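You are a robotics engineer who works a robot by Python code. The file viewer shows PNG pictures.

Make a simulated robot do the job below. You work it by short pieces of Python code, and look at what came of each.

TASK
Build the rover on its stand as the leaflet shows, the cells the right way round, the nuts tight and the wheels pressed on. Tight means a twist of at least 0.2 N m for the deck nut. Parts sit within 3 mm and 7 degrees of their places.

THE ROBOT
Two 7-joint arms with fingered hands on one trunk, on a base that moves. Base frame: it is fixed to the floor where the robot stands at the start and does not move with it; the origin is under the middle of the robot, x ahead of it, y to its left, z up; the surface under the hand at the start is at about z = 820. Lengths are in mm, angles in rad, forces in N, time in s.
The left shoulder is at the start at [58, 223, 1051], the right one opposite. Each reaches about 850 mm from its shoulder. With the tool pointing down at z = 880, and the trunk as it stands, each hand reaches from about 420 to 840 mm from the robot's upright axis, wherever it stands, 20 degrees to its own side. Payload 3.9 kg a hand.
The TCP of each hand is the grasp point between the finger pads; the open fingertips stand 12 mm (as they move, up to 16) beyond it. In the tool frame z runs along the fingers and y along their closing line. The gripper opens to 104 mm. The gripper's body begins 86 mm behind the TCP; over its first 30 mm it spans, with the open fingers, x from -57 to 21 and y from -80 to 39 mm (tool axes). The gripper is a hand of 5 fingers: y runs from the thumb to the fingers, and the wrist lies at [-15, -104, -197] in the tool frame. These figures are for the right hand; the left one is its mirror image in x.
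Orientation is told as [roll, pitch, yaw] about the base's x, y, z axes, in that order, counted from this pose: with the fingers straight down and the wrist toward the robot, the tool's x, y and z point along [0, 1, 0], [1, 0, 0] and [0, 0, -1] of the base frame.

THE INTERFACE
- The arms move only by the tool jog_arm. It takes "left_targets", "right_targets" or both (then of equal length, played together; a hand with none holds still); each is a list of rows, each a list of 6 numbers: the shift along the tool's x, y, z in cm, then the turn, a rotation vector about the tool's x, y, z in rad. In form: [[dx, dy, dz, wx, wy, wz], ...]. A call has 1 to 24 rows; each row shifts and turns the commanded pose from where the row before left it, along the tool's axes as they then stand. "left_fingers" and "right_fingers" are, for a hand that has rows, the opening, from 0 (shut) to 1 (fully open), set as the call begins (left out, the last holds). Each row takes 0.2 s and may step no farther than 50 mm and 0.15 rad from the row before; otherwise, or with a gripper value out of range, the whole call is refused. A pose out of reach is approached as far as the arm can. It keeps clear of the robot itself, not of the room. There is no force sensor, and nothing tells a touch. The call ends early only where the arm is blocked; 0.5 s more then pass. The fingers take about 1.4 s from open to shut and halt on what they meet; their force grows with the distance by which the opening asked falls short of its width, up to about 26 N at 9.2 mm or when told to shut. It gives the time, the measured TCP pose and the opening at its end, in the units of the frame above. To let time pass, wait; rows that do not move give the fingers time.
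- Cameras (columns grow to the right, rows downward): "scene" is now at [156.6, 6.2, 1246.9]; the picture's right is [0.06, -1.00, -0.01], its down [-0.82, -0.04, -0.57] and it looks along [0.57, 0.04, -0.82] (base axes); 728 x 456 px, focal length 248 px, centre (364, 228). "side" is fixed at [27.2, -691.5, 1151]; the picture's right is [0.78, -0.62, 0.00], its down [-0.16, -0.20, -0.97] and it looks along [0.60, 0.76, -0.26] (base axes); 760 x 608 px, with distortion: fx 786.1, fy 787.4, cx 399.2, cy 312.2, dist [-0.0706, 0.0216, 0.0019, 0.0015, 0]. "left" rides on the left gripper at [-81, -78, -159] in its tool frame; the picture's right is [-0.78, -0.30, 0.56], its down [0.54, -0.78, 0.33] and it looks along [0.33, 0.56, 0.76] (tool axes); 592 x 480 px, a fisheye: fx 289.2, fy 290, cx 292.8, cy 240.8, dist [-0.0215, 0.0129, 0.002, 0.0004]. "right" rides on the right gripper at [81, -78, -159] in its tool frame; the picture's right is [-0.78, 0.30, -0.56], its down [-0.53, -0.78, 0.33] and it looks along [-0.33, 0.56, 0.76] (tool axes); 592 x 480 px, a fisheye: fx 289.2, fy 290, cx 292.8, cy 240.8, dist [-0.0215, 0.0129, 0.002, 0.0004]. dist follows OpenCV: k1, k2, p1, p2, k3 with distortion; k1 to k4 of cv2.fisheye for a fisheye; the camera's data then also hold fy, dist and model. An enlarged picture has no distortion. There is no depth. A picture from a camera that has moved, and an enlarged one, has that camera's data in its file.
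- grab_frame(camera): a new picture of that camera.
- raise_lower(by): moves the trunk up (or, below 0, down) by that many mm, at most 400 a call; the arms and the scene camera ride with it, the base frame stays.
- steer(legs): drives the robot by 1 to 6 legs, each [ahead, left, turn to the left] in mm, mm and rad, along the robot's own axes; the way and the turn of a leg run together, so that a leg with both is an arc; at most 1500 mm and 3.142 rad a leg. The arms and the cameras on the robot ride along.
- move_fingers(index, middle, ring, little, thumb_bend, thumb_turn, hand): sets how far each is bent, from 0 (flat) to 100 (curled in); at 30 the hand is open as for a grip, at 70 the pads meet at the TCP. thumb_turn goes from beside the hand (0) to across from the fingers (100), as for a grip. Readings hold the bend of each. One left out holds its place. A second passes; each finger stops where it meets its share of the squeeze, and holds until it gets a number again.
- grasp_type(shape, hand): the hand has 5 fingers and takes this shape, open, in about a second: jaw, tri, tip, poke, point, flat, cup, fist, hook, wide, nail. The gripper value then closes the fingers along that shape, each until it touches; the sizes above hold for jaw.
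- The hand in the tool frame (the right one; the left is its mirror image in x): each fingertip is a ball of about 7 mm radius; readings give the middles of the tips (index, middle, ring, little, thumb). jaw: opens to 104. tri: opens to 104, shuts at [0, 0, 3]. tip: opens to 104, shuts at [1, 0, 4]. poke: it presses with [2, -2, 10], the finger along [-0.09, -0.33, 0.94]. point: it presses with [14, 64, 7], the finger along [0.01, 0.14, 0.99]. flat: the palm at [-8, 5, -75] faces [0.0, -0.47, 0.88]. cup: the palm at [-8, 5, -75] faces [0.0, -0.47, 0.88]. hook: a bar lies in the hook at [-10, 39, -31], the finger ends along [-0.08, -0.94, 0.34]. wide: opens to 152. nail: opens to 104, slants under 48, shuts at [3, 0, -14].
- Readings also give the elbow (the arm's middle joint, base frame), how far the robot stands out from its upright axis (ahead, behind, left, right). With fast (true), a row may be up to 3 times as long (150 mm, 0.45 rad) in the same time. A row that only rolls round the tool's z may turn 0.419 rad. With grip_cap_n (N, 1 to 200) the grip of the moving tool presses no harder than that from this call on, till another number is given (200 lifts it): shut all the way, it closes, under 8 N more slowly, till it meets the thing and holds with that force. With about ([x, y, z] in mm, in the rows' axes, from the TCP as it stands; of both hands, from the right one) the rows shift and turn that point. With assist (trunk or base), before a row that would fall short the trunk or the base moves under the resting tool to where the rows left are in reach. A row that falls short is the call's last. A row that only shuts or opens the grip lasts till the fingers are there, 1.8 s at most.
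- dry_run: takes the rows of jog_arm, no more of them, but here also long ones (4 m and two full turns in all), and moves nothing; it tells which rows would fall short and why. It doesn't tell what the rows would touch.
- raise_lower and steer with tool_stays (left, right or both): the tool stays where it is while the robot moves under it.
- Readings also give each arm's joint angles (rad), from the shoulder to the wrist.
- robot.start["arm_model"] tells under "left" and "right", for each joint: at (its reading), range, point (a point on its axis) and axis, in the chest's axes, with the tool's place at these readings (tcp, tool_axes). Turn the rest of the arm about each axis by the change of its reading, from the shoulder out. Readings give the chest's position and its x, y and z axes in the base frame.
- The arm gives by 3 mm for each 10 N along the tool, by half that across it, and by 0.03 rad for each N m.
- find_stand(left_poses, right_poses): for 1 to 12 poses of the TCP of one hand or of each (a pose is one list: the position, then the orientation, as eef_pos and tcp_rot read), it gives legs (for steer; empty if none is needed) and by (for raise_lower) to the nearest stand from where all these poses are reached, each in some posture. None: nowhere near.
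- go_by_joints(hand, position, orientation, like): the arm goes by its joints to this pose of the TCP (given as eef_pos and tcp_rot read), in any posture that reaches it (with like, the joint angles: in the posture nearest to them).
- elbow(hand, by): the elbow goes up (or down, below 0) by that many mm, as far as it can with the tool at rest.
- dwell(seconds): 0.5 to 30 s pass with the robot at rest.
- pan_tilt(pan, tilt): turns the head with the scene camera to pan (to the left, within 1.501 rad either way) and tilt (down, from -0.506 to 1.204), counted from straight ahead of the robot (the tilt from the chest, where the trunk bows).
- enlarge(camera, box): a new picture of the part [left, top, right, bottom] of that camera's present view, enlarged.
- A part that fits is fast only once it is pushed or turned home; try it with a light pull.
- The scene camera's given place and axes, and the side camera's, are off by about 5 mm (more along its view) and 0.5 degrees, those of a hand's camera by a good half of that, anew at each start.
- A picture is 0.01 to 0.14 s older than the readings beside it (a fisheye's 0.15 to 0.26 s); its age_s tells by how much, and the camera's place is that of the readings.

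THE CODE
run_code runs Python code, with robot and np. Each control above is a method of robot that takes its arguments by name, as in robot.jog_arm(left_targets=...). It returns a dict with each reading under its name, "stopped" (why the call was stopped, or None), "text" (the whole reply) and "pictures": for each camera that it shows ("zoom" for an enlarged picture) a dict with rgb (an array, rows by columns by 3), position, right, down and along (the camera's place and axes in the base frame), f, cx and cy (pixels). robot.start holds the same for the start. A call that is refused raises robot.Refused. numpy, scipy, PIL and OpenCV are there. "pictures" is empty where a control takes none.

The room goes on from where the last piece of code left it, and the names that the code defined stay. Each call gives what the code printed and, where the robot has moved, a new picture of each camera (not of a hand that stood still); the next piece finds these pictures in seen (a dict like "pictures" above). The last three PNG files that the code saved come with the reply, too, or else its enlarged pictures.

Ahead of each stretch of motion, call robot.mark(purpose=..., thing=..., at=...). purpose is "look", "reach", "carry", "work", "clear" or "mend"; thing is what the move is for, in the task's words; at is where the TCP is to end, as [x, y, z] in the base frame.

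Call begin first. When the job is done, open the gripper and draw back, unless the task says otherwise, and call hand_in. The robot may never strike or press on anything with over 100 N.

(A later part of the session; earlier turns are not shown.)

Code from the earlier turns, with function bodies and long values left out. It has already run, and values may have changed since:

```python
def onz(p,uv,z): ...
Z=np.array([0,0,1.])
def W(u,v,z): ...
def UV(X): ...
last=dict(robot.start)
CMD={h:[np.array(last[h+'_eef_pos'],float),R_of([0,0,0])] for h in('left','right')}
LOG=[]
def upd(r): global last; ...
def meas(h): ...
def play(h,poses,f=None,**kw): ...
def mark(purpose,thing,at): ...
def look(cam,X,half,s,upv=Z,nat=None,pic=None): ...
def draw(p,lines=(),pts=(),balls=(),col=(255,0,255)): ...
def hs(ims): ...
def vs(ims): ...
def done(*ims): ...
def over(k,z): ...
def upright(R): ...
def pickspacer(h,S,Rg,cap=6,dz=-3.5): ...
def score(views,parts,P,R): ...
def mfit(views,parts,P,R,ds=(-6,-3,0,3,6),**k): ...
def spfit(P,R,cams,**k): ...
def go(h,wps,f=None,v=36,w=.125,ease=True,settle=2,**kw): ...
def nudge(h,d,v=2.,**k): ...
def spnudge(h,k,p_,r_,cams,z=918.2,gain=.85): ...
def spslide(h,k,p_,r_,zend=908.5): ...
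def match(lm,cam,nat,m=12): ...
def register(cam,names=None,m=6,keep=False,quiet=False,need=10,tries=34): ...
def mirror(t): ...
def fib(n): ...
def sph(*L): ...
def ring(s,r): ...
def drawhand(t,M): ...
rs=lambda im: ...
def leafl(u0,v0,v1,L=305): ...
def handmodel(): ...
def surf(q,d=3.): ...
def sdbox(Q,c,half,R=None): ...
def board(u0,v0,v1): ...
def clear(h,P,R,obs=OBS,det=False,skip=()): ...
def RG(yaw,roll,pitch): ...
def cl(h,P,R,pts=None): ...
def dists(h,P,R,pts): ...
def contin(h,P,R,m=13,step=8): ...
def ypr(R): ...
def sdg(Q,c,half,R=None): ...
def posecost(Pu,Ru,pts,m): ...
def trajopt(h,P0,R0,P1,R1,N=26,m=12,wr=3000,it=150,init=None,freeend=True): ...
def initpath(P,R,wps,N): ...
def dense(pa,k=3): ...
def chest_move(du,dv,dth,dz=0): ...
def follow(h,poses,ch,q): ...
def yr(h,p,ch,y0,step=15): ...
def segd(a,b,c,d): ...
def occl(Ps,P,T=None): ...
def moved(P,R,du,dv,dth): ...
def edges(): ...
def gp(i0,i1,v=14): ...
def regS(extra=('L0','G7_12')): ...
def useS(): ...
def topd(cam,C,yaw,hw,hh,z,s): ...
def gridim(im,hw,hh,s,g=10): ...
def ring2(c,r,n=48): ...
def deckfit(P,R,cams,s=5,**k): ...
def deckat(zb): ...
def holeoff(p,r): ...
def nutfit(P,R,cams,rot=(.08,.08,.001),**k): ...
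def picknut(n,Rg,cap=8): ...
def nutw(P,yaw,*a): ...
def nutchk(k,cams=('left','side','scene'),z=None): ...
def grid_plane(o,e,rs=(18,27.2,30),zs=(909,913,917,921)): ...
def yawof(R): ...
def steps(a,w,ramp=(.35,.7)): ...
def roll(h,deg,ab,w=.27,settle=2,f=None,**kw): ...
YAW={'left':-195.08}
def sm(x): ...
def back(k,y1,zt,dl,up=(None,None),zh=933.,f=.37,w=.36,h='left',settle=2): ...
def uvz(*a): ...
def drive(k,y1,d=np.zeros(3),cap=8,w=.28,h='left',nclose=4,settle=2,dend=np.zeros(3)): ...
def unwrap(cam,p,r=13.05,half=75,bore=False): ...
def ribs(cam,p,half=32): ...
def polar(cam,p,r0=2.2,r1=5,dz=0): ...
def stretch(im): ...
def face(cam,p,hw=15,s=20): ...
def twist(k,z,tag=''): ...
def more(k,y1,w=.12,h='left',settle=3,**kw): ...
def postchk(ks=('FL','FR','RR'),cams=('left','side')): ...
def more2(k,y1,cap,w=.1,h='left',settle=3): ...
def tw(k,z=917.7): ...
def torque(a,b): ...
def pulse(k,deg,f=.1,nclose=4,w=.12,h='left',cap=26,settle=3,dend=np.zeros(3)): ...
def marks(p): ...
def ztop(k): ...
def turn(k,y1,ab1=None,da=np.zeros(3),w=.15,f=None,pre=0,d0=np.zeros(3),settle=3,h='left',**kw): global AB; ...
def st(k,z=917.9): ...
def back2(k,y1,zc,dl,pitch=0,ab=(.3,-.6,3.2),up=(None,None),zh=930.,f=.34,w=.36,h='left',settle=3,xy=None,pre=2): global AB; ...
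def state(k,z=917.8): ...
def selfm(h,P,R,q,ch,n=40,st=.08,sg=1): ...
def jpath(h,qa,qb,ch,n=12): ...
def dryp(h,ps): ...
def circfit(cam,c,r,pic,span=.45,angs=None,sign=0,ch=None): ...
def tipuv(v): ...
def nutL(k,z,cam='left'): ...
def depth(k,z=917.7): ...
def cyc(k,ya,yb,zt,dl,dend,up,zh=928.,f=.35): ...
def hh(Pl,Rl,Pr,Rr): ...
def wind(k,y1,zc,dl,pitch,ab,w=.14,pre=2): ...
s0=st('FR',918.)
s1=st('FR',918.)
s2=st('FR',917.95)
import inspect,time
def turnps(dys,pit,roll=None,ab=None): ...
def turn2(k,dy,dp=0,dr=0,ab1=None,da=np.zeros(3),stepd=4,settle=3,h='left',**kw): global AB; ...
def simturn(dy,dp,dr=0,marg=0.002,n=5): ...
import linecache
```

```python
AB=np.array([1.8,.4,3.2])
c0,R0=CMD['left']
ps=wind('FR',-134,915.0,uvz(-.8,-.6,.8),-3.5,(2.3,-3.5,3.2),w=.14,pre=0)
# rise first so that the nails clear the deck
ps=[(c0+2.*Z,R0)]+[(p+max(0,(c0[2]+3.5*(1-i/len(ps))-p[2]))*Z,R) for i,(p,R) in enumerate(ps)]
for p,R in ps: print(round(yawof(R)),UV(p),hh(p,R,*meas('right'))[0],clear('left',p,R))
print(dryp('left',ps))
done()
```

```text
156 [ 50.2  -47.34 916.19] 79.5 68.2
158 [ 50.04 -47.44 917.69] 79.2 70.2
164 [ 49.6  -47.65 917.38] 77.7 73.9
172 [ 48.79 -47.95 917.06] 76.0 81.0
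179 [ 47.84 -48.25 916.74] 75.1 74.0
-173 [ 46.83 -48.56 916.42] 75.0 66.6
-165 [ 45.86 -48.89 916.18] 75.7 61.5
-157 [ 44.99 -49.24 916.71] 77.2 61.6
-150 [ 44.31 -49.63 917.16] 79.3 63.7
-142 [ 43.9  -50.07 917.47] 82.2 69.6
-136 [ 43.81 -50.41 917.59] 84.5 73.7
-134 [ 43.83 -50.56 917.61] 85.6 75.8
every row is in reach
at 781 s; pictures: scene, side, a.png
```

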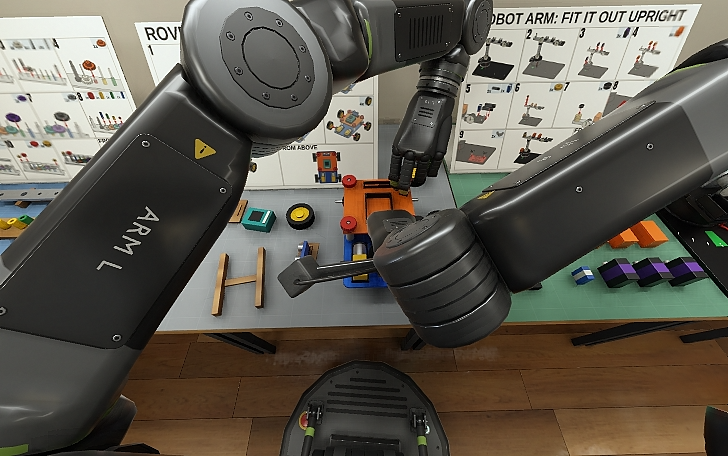

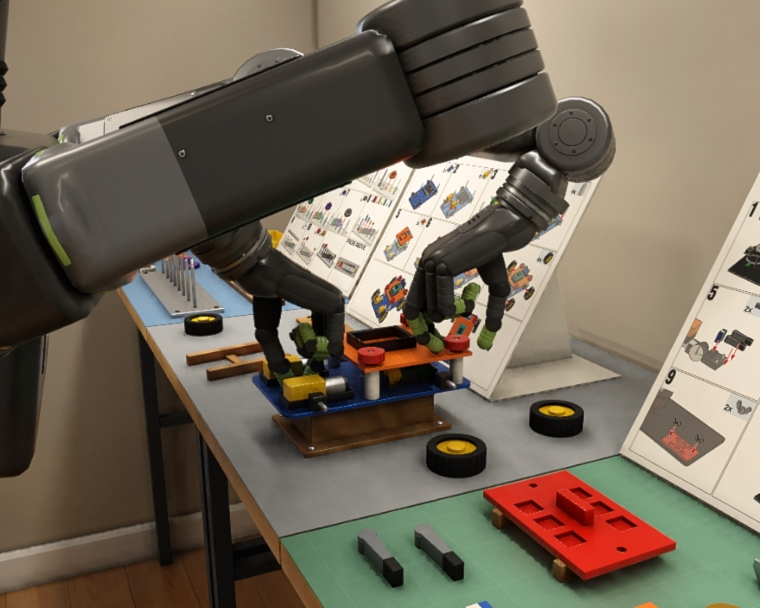

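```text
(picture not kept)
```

```python
n=len(ps)
ps2=[]
for i,(p,R) in enumerate(ps):
    p=p.copy()
    if i>0: p[2]=917.6-.4*i/(n-1)
    t=i/(n-1);p=p+R[:,1]*1.8*np.sin(np.pi*min(1,t*1.0))**.5 if 0<i<n-1 else p
    ps2.append((p,R))
mark('reach','deck nut, front right',over('FR',918))
play('left',ps2+[ps2[-1]]*2);YAW['left']=-134
s0=st('FR');done(s0['im'],s0['v'])
```

```text
left t 784.6 cmd [ 43.83 -50.56 917.2 ] meas-cmd [-2.69 -1.26  0.7 ] rot(mrad) [ 2.8  7.  -5.5] w 36.9 q [ 1.92  0.19 -1.72  1.18  2.48 -1.37 -1.37]
tip fit doubtful 1.7164908714118656 0.14903158566920638
yaw -134 twist -4.2 d [-0.62 -2.03  0.77] axis in tool [3.3  8.6  5.21] rib 4.4 tips [-6.6 23.6  4.4] [11.3 22.3  4.6] [  0.1 -28.3   3. ] z [915.1, 914.7, 913.2]
   nut [ 39.33 -61.26] marks 42.6 q 0.34
at 785 s; pictures: scene, left, side, a.png, b.png
```

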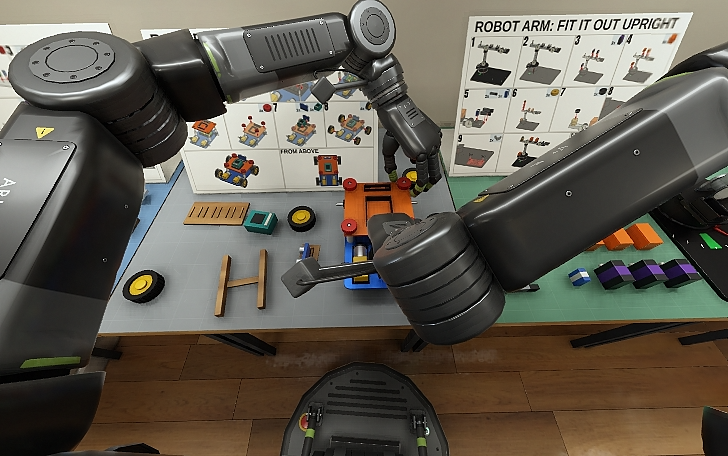

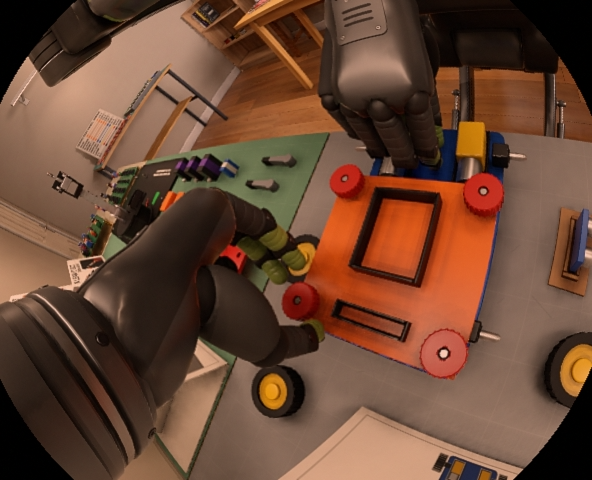

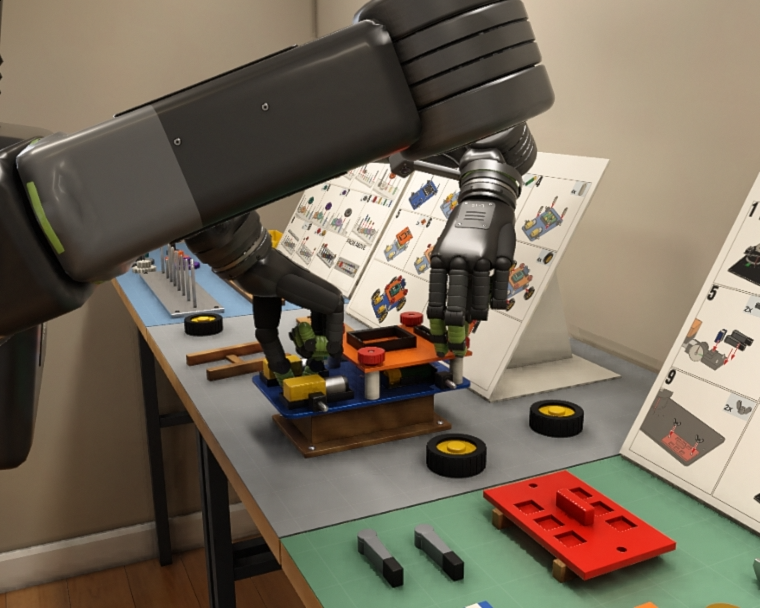

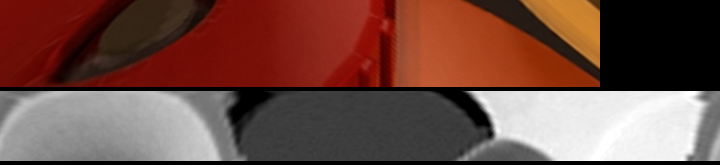

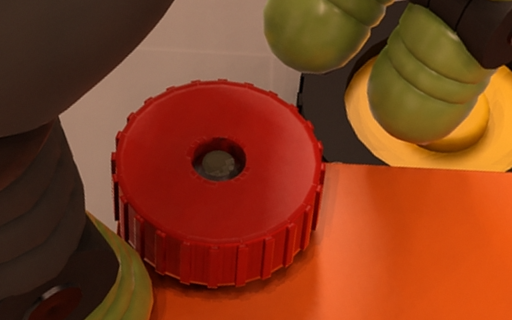

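```python
NP={'FR':W(47.7,-50.5,917.8),'FL':W(47.2,50.2,917.8)}
def nutL(k,z,cam='left'):
    p=NP.get(k,over(k,z)).copy();p[2]=z
    v=look(cam,p-Z,(9,9),16);t=tipuv(v);c0=p-.75*Z
    if t is not None:
        c=np.ravel(onz(v,t,917.1))
        if np.linalg.norm(c-c0)<2.5: c0=c
    c2,r2,e2=circfit(cam,c0,2.,v['src'],.35,sign=-1,ch=2)
    if abs(r2-2)>.12 or e2>.04:
        c2,r2,e2=circfit(cam,p,3.37,v['src'],.5);print('bore fit',round(r2,2),round(e2,3))
    return np.array([c2[0],c2[1],z])
s0=st('FR')
AB=s0['a'].copy()
if abs(AB[0]-2.1)<1 and abs(AB[1]+4.5)<1.3:
    mark('work','deck nut, front right',over('FR',918))
    r=upd(robot.move_fingers(index=69,middle=69,thumb_bend=69,thumb_turn=100,hand='left'));print(last['left_bend'])
    s1=st('FR');done(vs([s0['im'],s1['im']]),s1['v'])
else: done(s0['im'])
```

```text
yaw -134 twist -4.2 d [-0.62 -2.03  0.77] axis in tool [ 1.71 -5.09  4.35] rib 11.9 tips [-6.6 23.6  4.4] [11.3 22.3  4.6] [  0.1 -28.3   3. ] z [915.1, 914.7, 913.2]
   nut [ 47.77 -50.32] marks 68.1 q 0.31
[63.0, 64.0, 95.0, 96.0, 68.0, 100.0]
bore fit 3.28 0.06
yaw -134 twist -3.8 d [ 0.92 -1.19  1.96] axis in tool [ 1.33 -2.83  5.7 ] rib 11.5 tips [-6.2 13.8  6.3] [11.2 12.9  4.8] [  0.7 -21.8   5.5] z [913.7, 915.1, 912.4]
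   nut [ 47.41 -50.88] marks 66.8 q 0.26
at 786 s; pictures: scene, left, side, a.png, b.png
```

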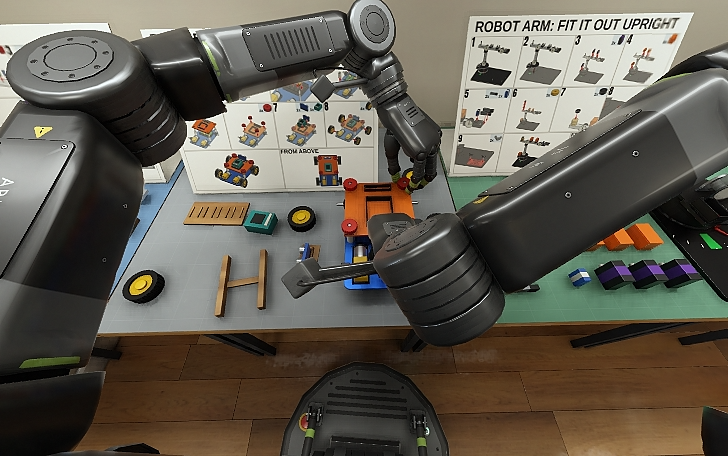

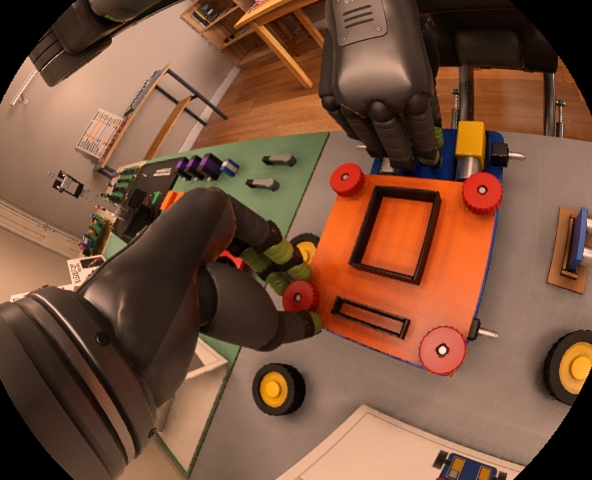

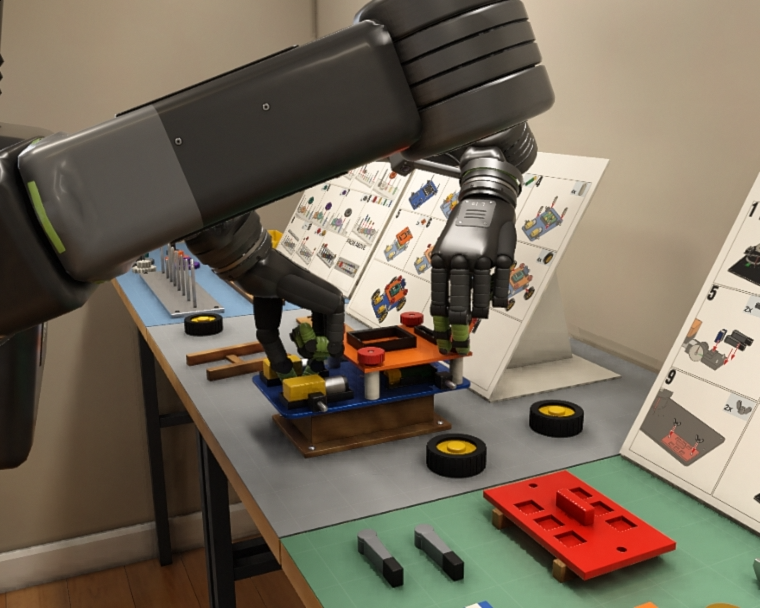

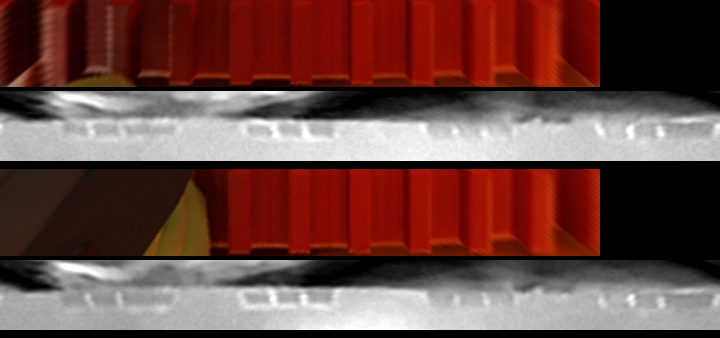

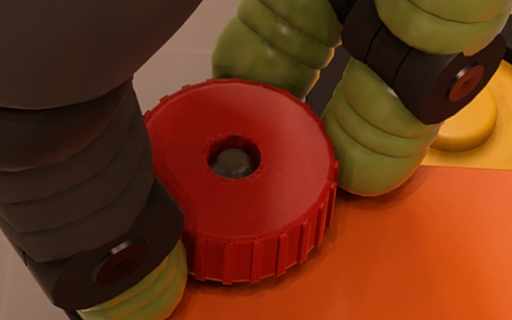

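```python
turn('FR',-150,ab1=AB+[0,7.,0],pre=3,d0=-1.*Z,w=.1);print(last['left_bend'])
s2=st('FR');d=depth('FR');done(vs([s1['im'],s2['im']]),hs([s2['v'],d]))
```

```text
left t 788.5 cmd [ 49.43 -45.72 915.77] meas-cmd [-2.84 -2.47  0.53] rot(mrad) [-1.2  6.1  1.1] w 20.9 q [ 1.87  0.08 -1.62  0.97  2.41 -1.65 -1.59]
[59.0, 63.0, 95.0, 96.0, 67.0, 100.0]
yaw -150 twist 2.2 d [-0.38 -4.02  2.43] axis in tool [-0.26  0.74  4.97] rib 12.9 tips [-7.2 18.8  7.1] [11.6 14.1  6.7] [ -2.6 -17.5   4.4] z [912.4, 912.4, 912.7]
   nut [ 47.99 -50.04] marks 61.5 q 0.36
FR depth 0.868 cross -0.009  r 3.38 1.98 e 0.018 0.011 tan 0.78
at 788 s; pictures: scene, left, side, a.png, b.png
```

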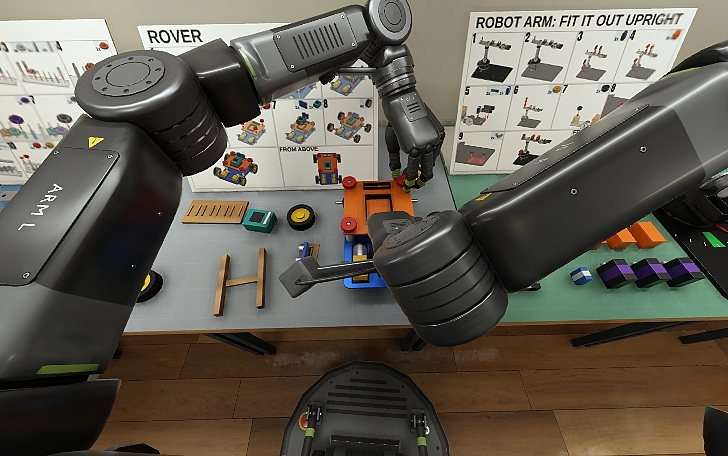

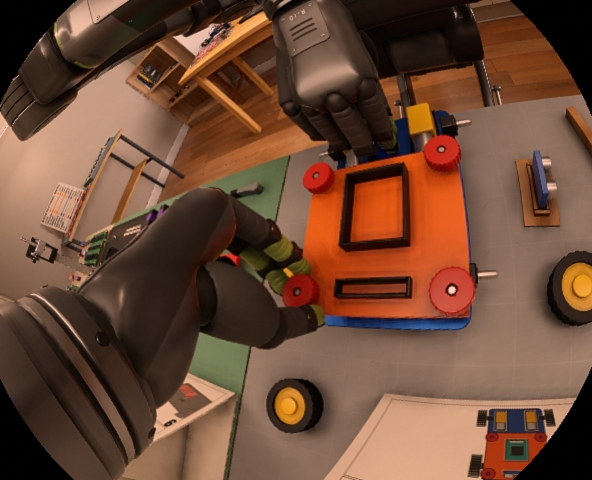

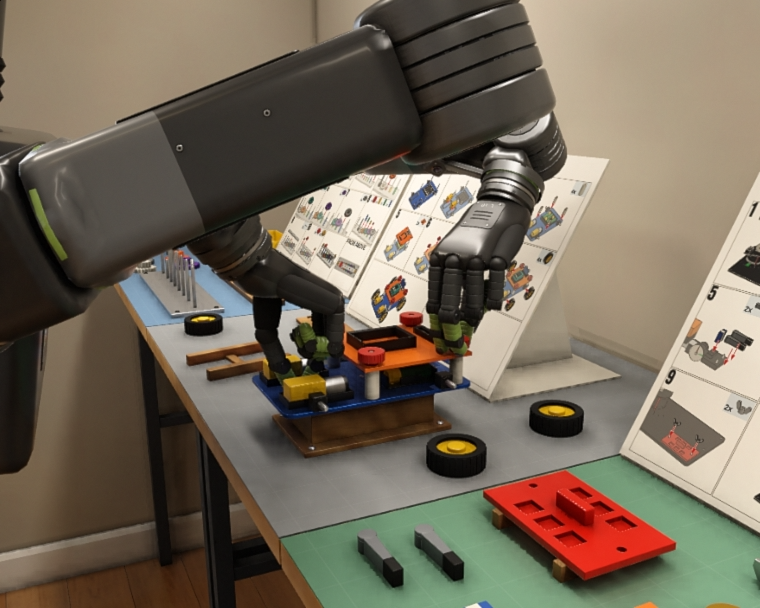

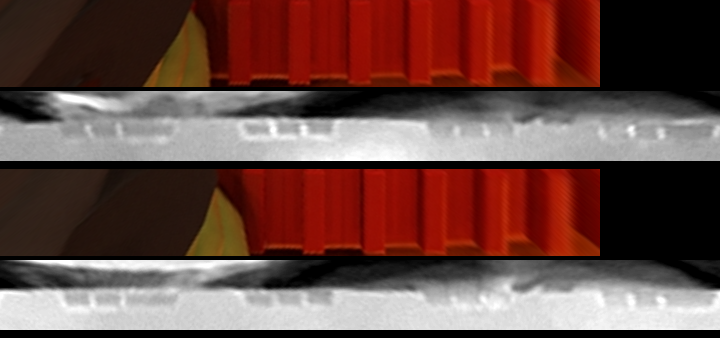

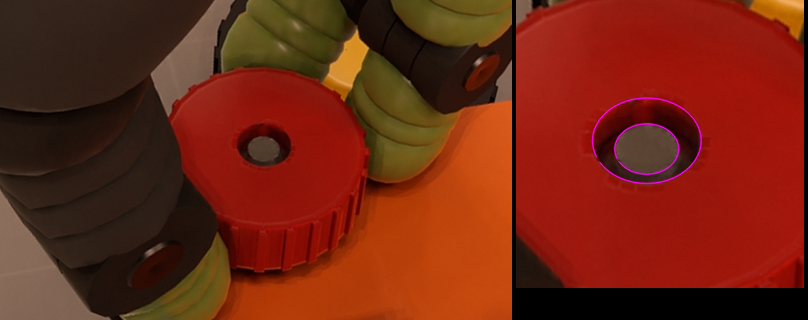

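```python
turn('FR',-154,ab1=AB+[1.2,0,0],pre=2,d0=1.9*Z,w=.07);print(last['left_bend'])
s3=st('FR');d=depth('FR');done(vs([s2['im'],s3['im']]),hs([s3['v'],d]))
```

```text
left t 790.6 cmd [ 49.08 -44.72 917.67] meas-cmd [-2.43 -3.26 -0.87] rot(mrad) [-0.8  8.4 -4.2] w 20.9 q [ 1.86  0.05 -1.61  0.92  2.4  -1.72 -1.66]
[59.0, 63.0, 95.0, 96.0, 67.0, 100.0]
yaw -154 twist -2.6 d [-0.05 -4.71  0.97] axis in tool [-0.19  0.55  5.39] rib 12.1 tips [-6.9 18.5  5.6] [12.6 15.   5.6] [ -2.6 -17.5   4.4] z [914.3, 914.1, 913.0]
   nut [ 48.11 -49.65] marks 56.1 q 0.36
FR depth 0.851 cross -0.006  r 3.38 1.98 e 0.013 0.009 tan 0.78
at 791 s; pictures: scene, left, side, a.png, b.png
```

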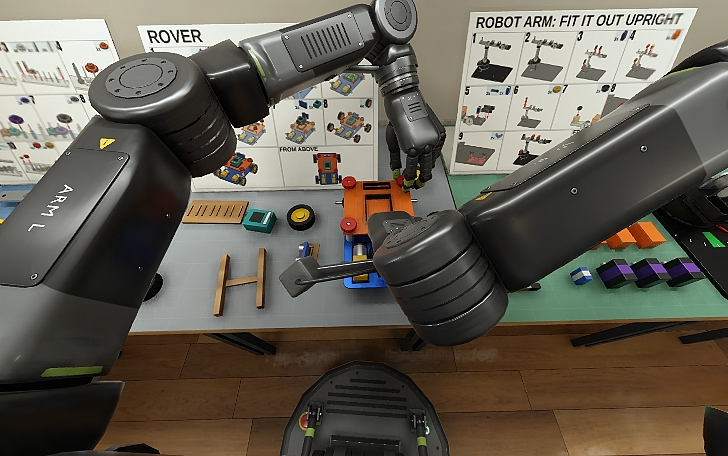

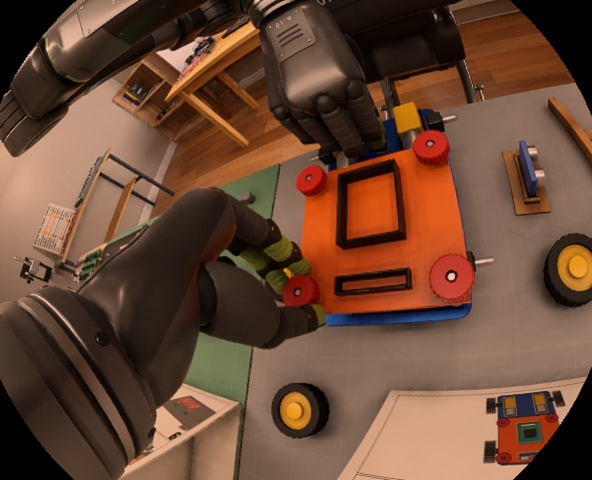

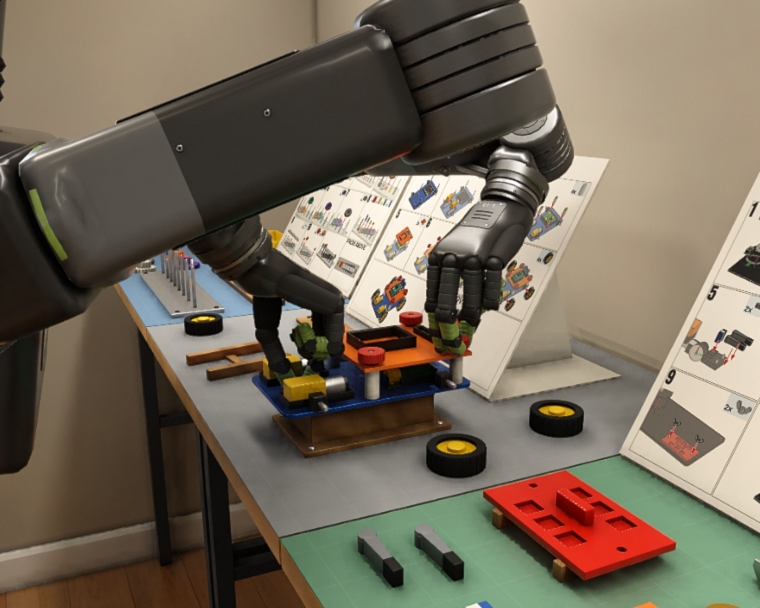

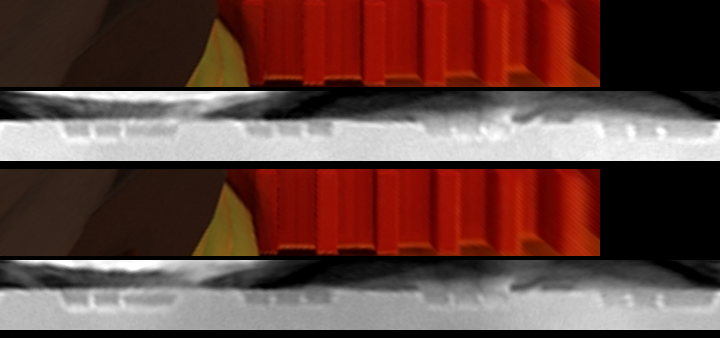

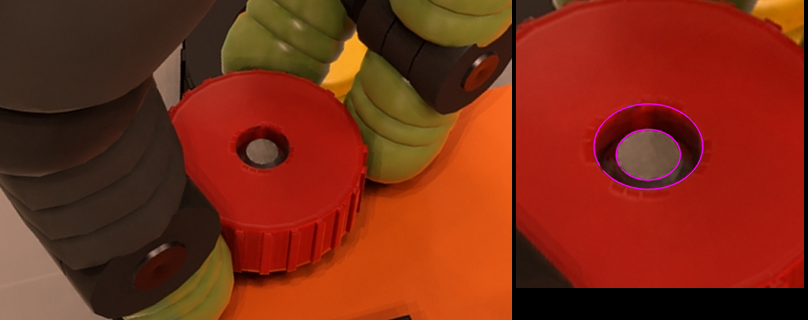

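```python
turn('FR',-156,ab1=AB+[-1.0,0,0],pre=2,d0=1.5*Z,w=.07);print(last['left_bend'])
s4=st('FR');done(vs([s3['im'],s4['im']]),hs([s4['v'],look('side',over('FR',912),(35,20),8)['rgb']]))
```

```text
left t 792.5 cmd [ 49.61 -45.66 919.17] meas-cmd [-5.43 -5.1  -0.57] rot(mrad) [-5.   6.4 -6. ] w 6.7 q [ 1.86  0.03 -1.6   0.9   2.4  -1.74 -1.69]
[63.0, 66.0, 95.0, 96.0, 73.0, 100.0]
yaw -156 twist -3.9 d [-1.23 -5.51  0.52] axis in tool [-1.59 -0.85  6.35] rib 9.3 tips [-6.6 13.5  5.9] [11.9 10.2  4.6] [12.1  6.8 -4.4] z [914.7, 915.8, 924.5]
   nut [ 48.11 -49.54] marks 55.3 q 0.27
at 793 s; pictures: scene, left, side, a.png, b.png
```

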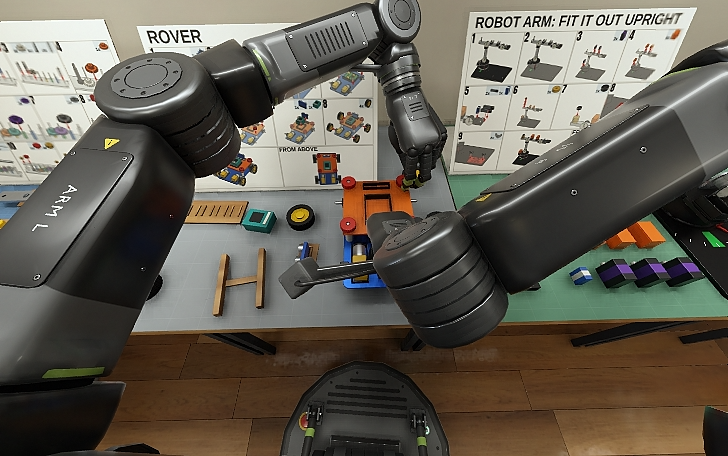

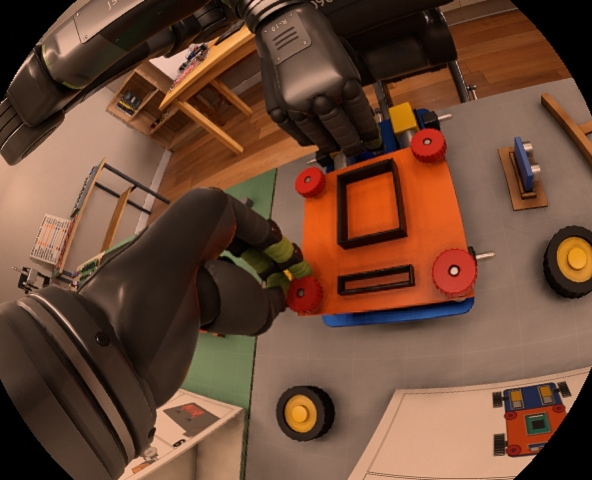

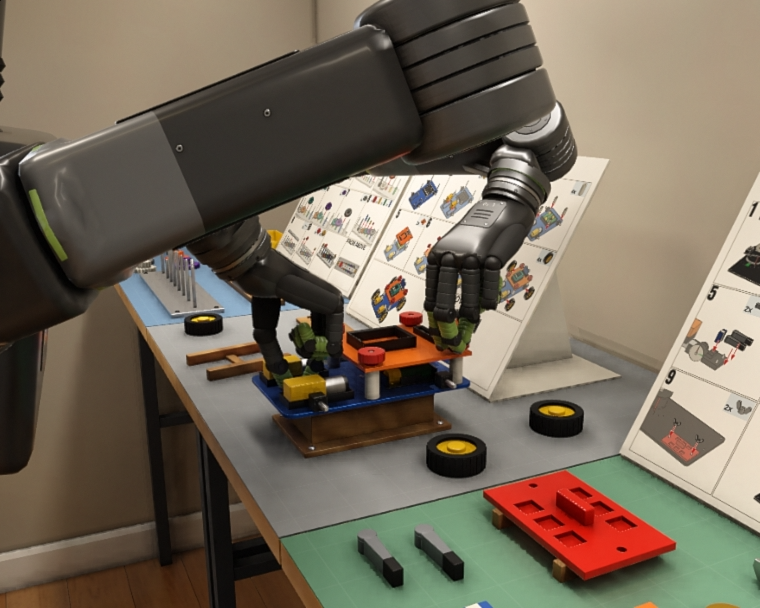

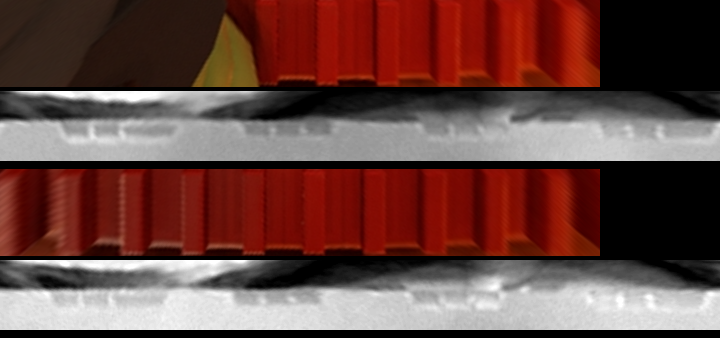

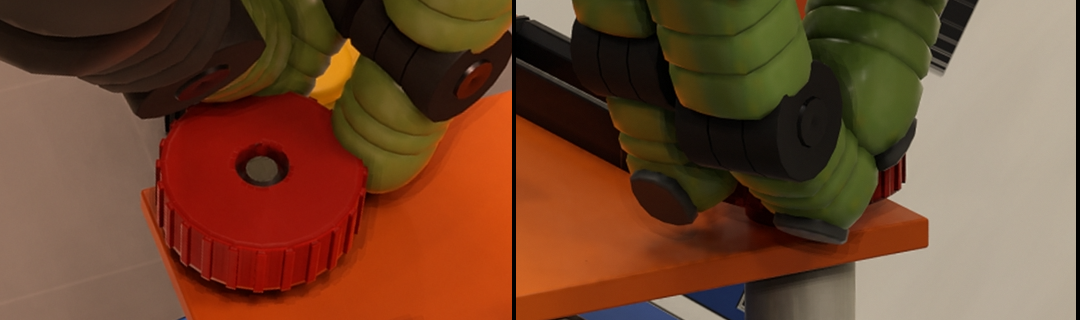

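```python
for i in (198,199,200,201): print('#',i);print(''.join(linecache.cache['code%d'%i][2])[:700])
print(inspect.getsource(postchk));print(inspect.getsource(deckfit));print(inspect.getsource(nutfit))
register('side',quiet=True)
v=look('side',W(-35,-40,880),(130,55),5)
ch_=[np.array([W(-137,-60,871),W(63,-60,871),W(63,60,871)]),np.array([W(-59.2,60.3,904.95),W(-59.2,-60.3,904.95),W(59.2,-60.3,904.95)])]
done(draw(v,ch_))
```

```text
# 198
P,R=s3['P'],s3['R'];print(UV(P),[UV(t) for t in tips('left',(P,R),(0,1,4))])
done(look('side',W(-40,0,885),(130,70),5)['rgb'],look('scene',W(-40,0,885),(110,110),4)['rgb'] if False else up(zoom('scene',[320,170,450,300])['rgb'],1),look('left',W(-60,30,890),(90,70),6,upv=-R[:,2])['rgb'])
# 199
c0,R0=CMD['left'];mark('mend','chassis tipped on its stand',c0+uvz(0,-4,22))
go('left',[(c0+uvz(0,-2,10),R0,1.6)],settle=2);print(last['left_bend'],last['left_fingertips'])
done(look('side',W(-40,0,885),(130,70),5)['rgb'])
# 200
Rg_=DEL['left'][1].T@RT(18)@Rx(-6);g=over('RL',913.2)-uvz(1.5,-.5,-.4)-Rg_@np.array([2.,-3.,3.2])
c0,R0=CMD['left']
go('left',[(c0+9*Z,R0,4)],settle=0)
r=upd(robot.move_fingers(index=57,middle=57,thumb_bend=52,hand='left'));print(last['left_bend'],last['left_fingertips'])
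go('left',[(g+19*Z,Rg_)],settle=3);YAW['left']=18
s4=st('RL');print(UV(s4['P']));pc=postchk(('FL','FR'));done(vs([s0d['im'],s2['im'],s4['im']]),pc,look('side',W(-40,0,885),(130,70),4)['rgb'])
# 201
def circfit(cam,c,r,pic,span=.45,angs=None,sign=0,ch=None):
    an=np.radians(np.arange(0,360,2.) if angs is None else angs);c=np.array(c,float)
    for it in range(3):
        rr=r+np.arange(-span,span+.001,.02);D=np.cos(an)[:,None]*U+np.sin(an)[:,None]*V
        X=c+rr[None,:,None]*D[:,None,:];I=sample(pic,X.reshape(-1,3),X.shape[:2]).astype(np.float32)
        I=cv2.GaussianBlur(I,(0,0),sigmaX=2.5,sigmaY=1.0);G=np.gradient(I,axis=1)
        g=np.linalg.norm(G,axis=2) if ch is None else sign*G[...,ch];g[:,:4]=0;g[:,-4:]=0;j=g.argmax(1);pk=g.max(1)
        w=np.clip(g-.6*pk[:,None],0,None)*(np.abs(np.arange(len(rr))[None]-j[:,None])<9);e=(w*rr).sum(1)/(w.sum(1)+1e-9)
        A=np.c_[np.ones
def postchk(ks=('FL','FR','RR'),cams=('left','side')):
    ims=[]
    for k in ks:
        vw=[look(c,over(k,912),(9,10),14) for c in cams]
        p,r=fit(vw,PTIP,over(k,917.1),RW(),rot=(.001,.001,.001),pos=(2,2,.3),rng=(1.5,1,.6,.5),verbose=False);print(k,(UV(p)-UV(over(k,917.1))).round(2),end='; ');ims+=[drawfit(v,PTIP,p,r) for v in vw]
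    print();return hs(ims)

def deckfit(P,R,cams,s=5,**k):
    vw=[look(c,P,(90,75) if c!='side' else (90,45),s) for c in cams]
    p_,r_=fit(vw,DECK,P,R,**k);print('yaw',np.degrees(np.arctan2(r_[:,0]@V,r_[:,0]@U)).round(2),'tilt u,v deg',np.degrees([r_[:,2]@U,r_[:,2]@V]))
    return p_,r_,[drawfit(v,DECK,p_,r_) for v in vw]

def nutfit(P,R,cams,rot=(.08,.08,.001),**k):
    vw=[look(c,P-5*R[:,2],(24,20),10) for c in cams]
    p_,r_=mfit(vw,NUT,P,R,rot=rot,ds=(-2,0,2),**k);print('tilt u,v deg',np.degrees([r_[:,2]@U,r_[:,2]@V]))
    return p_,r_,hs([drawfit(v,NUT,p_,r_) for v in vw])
at 793 s; pictures: a.png
```

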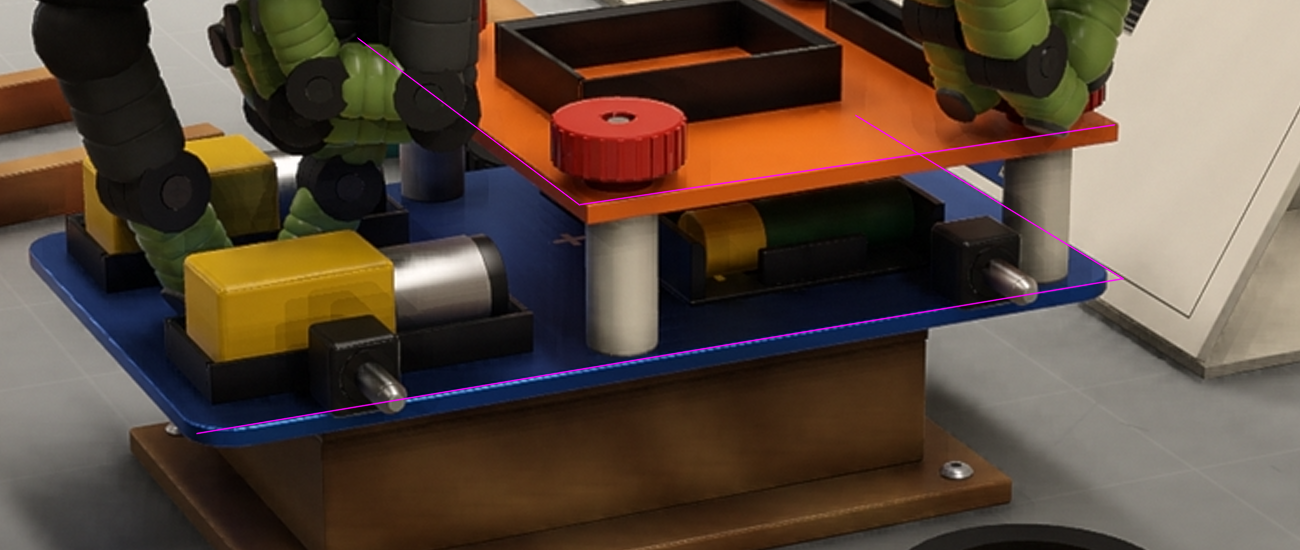

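```python
c0,R0=CMD['left'];mark('mend','thumb on top of the front-right deck nut',c0+9*Z)
r=upd(robot.move_fingers(index=58,middle=58,hand='left'));print(last['left_bend'],np.array(last['left_fingertips'])[[0,1,4]])
go('left',[(c0+uvz(-1.5,-2.5,9),R0,3)],settle=1);print(last['left_bend'],np.array(last['left_fingertips'])[[0,1,4]])
s5=st('FR');done(vs([s4['im'],s5['im']]),hs([s5['v'],look('side',over('FR',912),(35,20),8)['rgb']]))
```

```text
[57.0, 57.0, 95.0, 96.0, 68.0, 100.0] [[ -6.8  23.    4.2]
 [ 10.5  24.1   3.7]
 [  0.8 -11.6   3.5]]
left t 795.6 cmd [ 48.11 -48.16 928.17] meas-cmd [-0.54  1.61 -2.47] rot(mrad) [ 6.3  0.5 -2.5] w 18.6 q [ 1.89  0.03 -1.62  0.9   2.42 -1.75 -1.69]
[58.0, 58.0, 95.0, 96.0, 69.0, 100.0] [[ -6.   24.2   2.6]
 [  9.4  22.4   5. ]
 [ -4.4 -10.1   3.1]]
bore fit 3.42 0.206
yaw -156 twist 0.2 d [ 2.45  1.01 -1.97] axis in tool [ 1.99  3.61 13.14] rib 1.7 tips [-6.  24.2  2.6] [ 9.4 22.4  5. ] [ -4.4 -10.1   3.1] z [925.1, 922.5, 922.5]
   nut [ 47.32 -50.7 ] marks 11.8 q 0.41
at 796 s; pictures: scene, right, left, side, a.png, b.png
```

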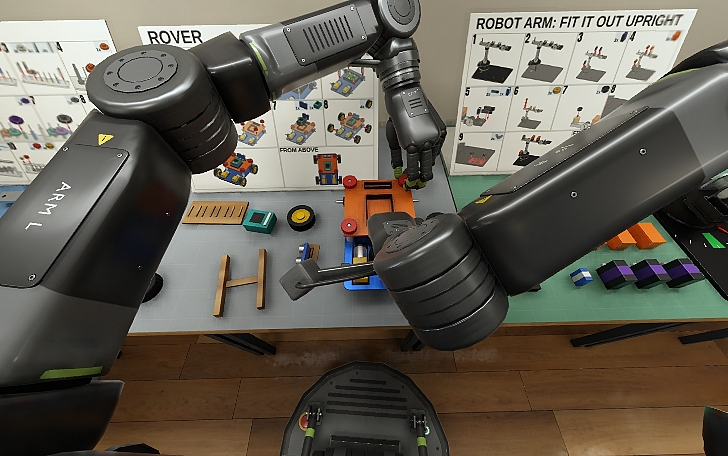

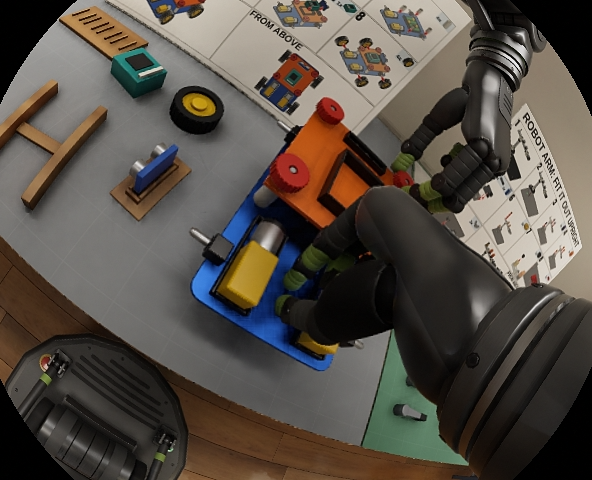

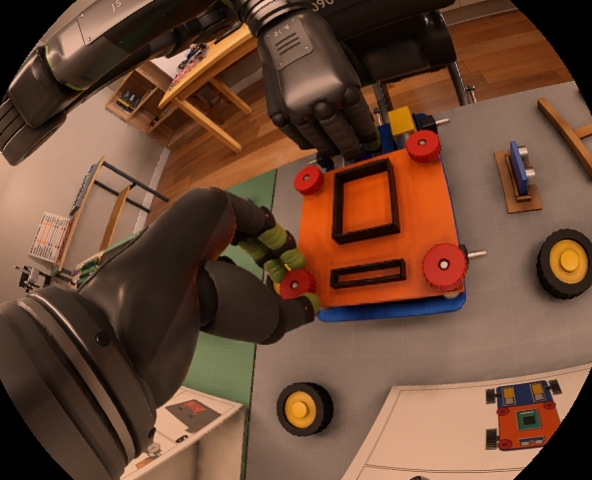

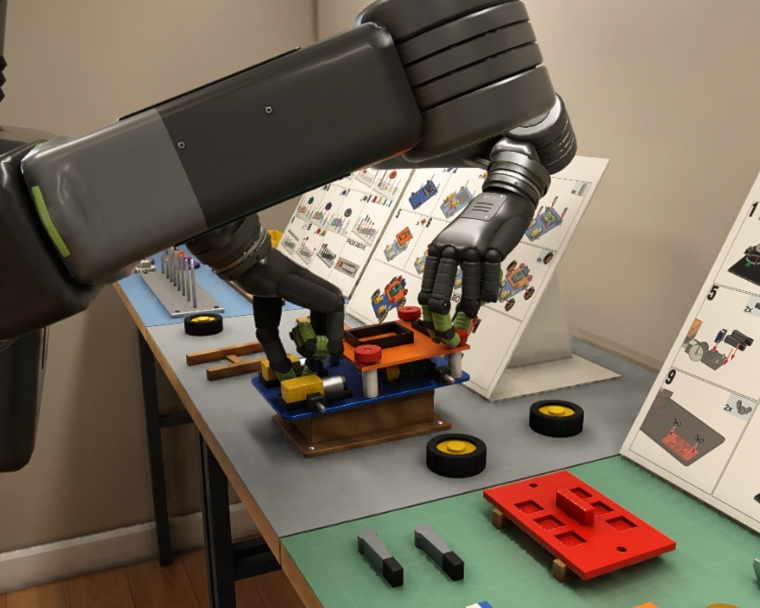

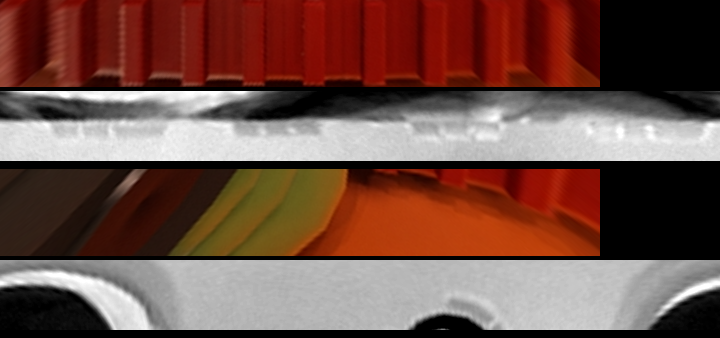

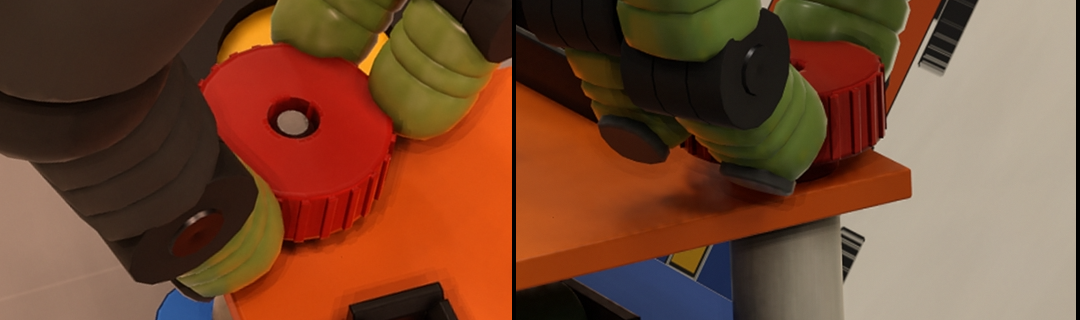

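```python
c0,R0=CMD['left'];mark('mend','chassis tipped on its stand',c0-9*Z)
go('left',[(c0+uvz(2.,1.,-10),R0,3)],settle=1);print(last['left_bend'],np.array(last['left_fingertips'])[[0,1,4]])
r=upd(robot.move_fingers(thumb_bend=54,thumb_turn=100,hand='left'));print(last['left_bend'],np.array(last['left_fingertips'])[[0,1,4]])
s5=st('FR');register('side',quiet=True);v=look('side',W(-35,-40,880),(130,55),4)
done(vs([s4['im'],s5['im']]),hs([s5['v'],depth('FR')]),draw(v,ch_))
```

```text
left t 797.4 cmd [ 50.11 -47.16 918.17] meas-cmd [ 1.05  1.48 -0.57] rot(mrad) [ 3.6 -0.7 -0.3] w 18.2 q [ 1.87  0.03 -1.62  0.89  2.4  -1.74 -1.7 ]
[58.0, 58.0, 95.0, 96.0, 69.0, 100.0] [[ -5.5  23.    2.9]
 [  9.9  22.3   4.1]
 [ -4.4 -10.1   3.1]]
[57.0, 57.0, 95.0, 96.0, 55.0, 100.0] [[ -6.3  24.3   4.3]
 [ 10.4  24.5   3.3]
 [ -1.1 -28.4   3.2]]
yaw -156 twist -1.7 d [-0.54 -2.93 -0.02] axis in tool [-0.17  2.06  5.  ] rib 1.6 tips [-6.3 24.3  4.3] [10.4 24.5  3.3] [ -1.1 -28.4   3.2] z [915.5, 916.5, 913.1]
   nut [ 47.31 -50.89] marks 11.4 q 0.42
FR depth 0.983 cross -0.001  r 3.39 1.98 e 0.011 0.009 tan 0.79
at 799 s; pictures: scene, right, left, side, a.png, b.png, c.png
```

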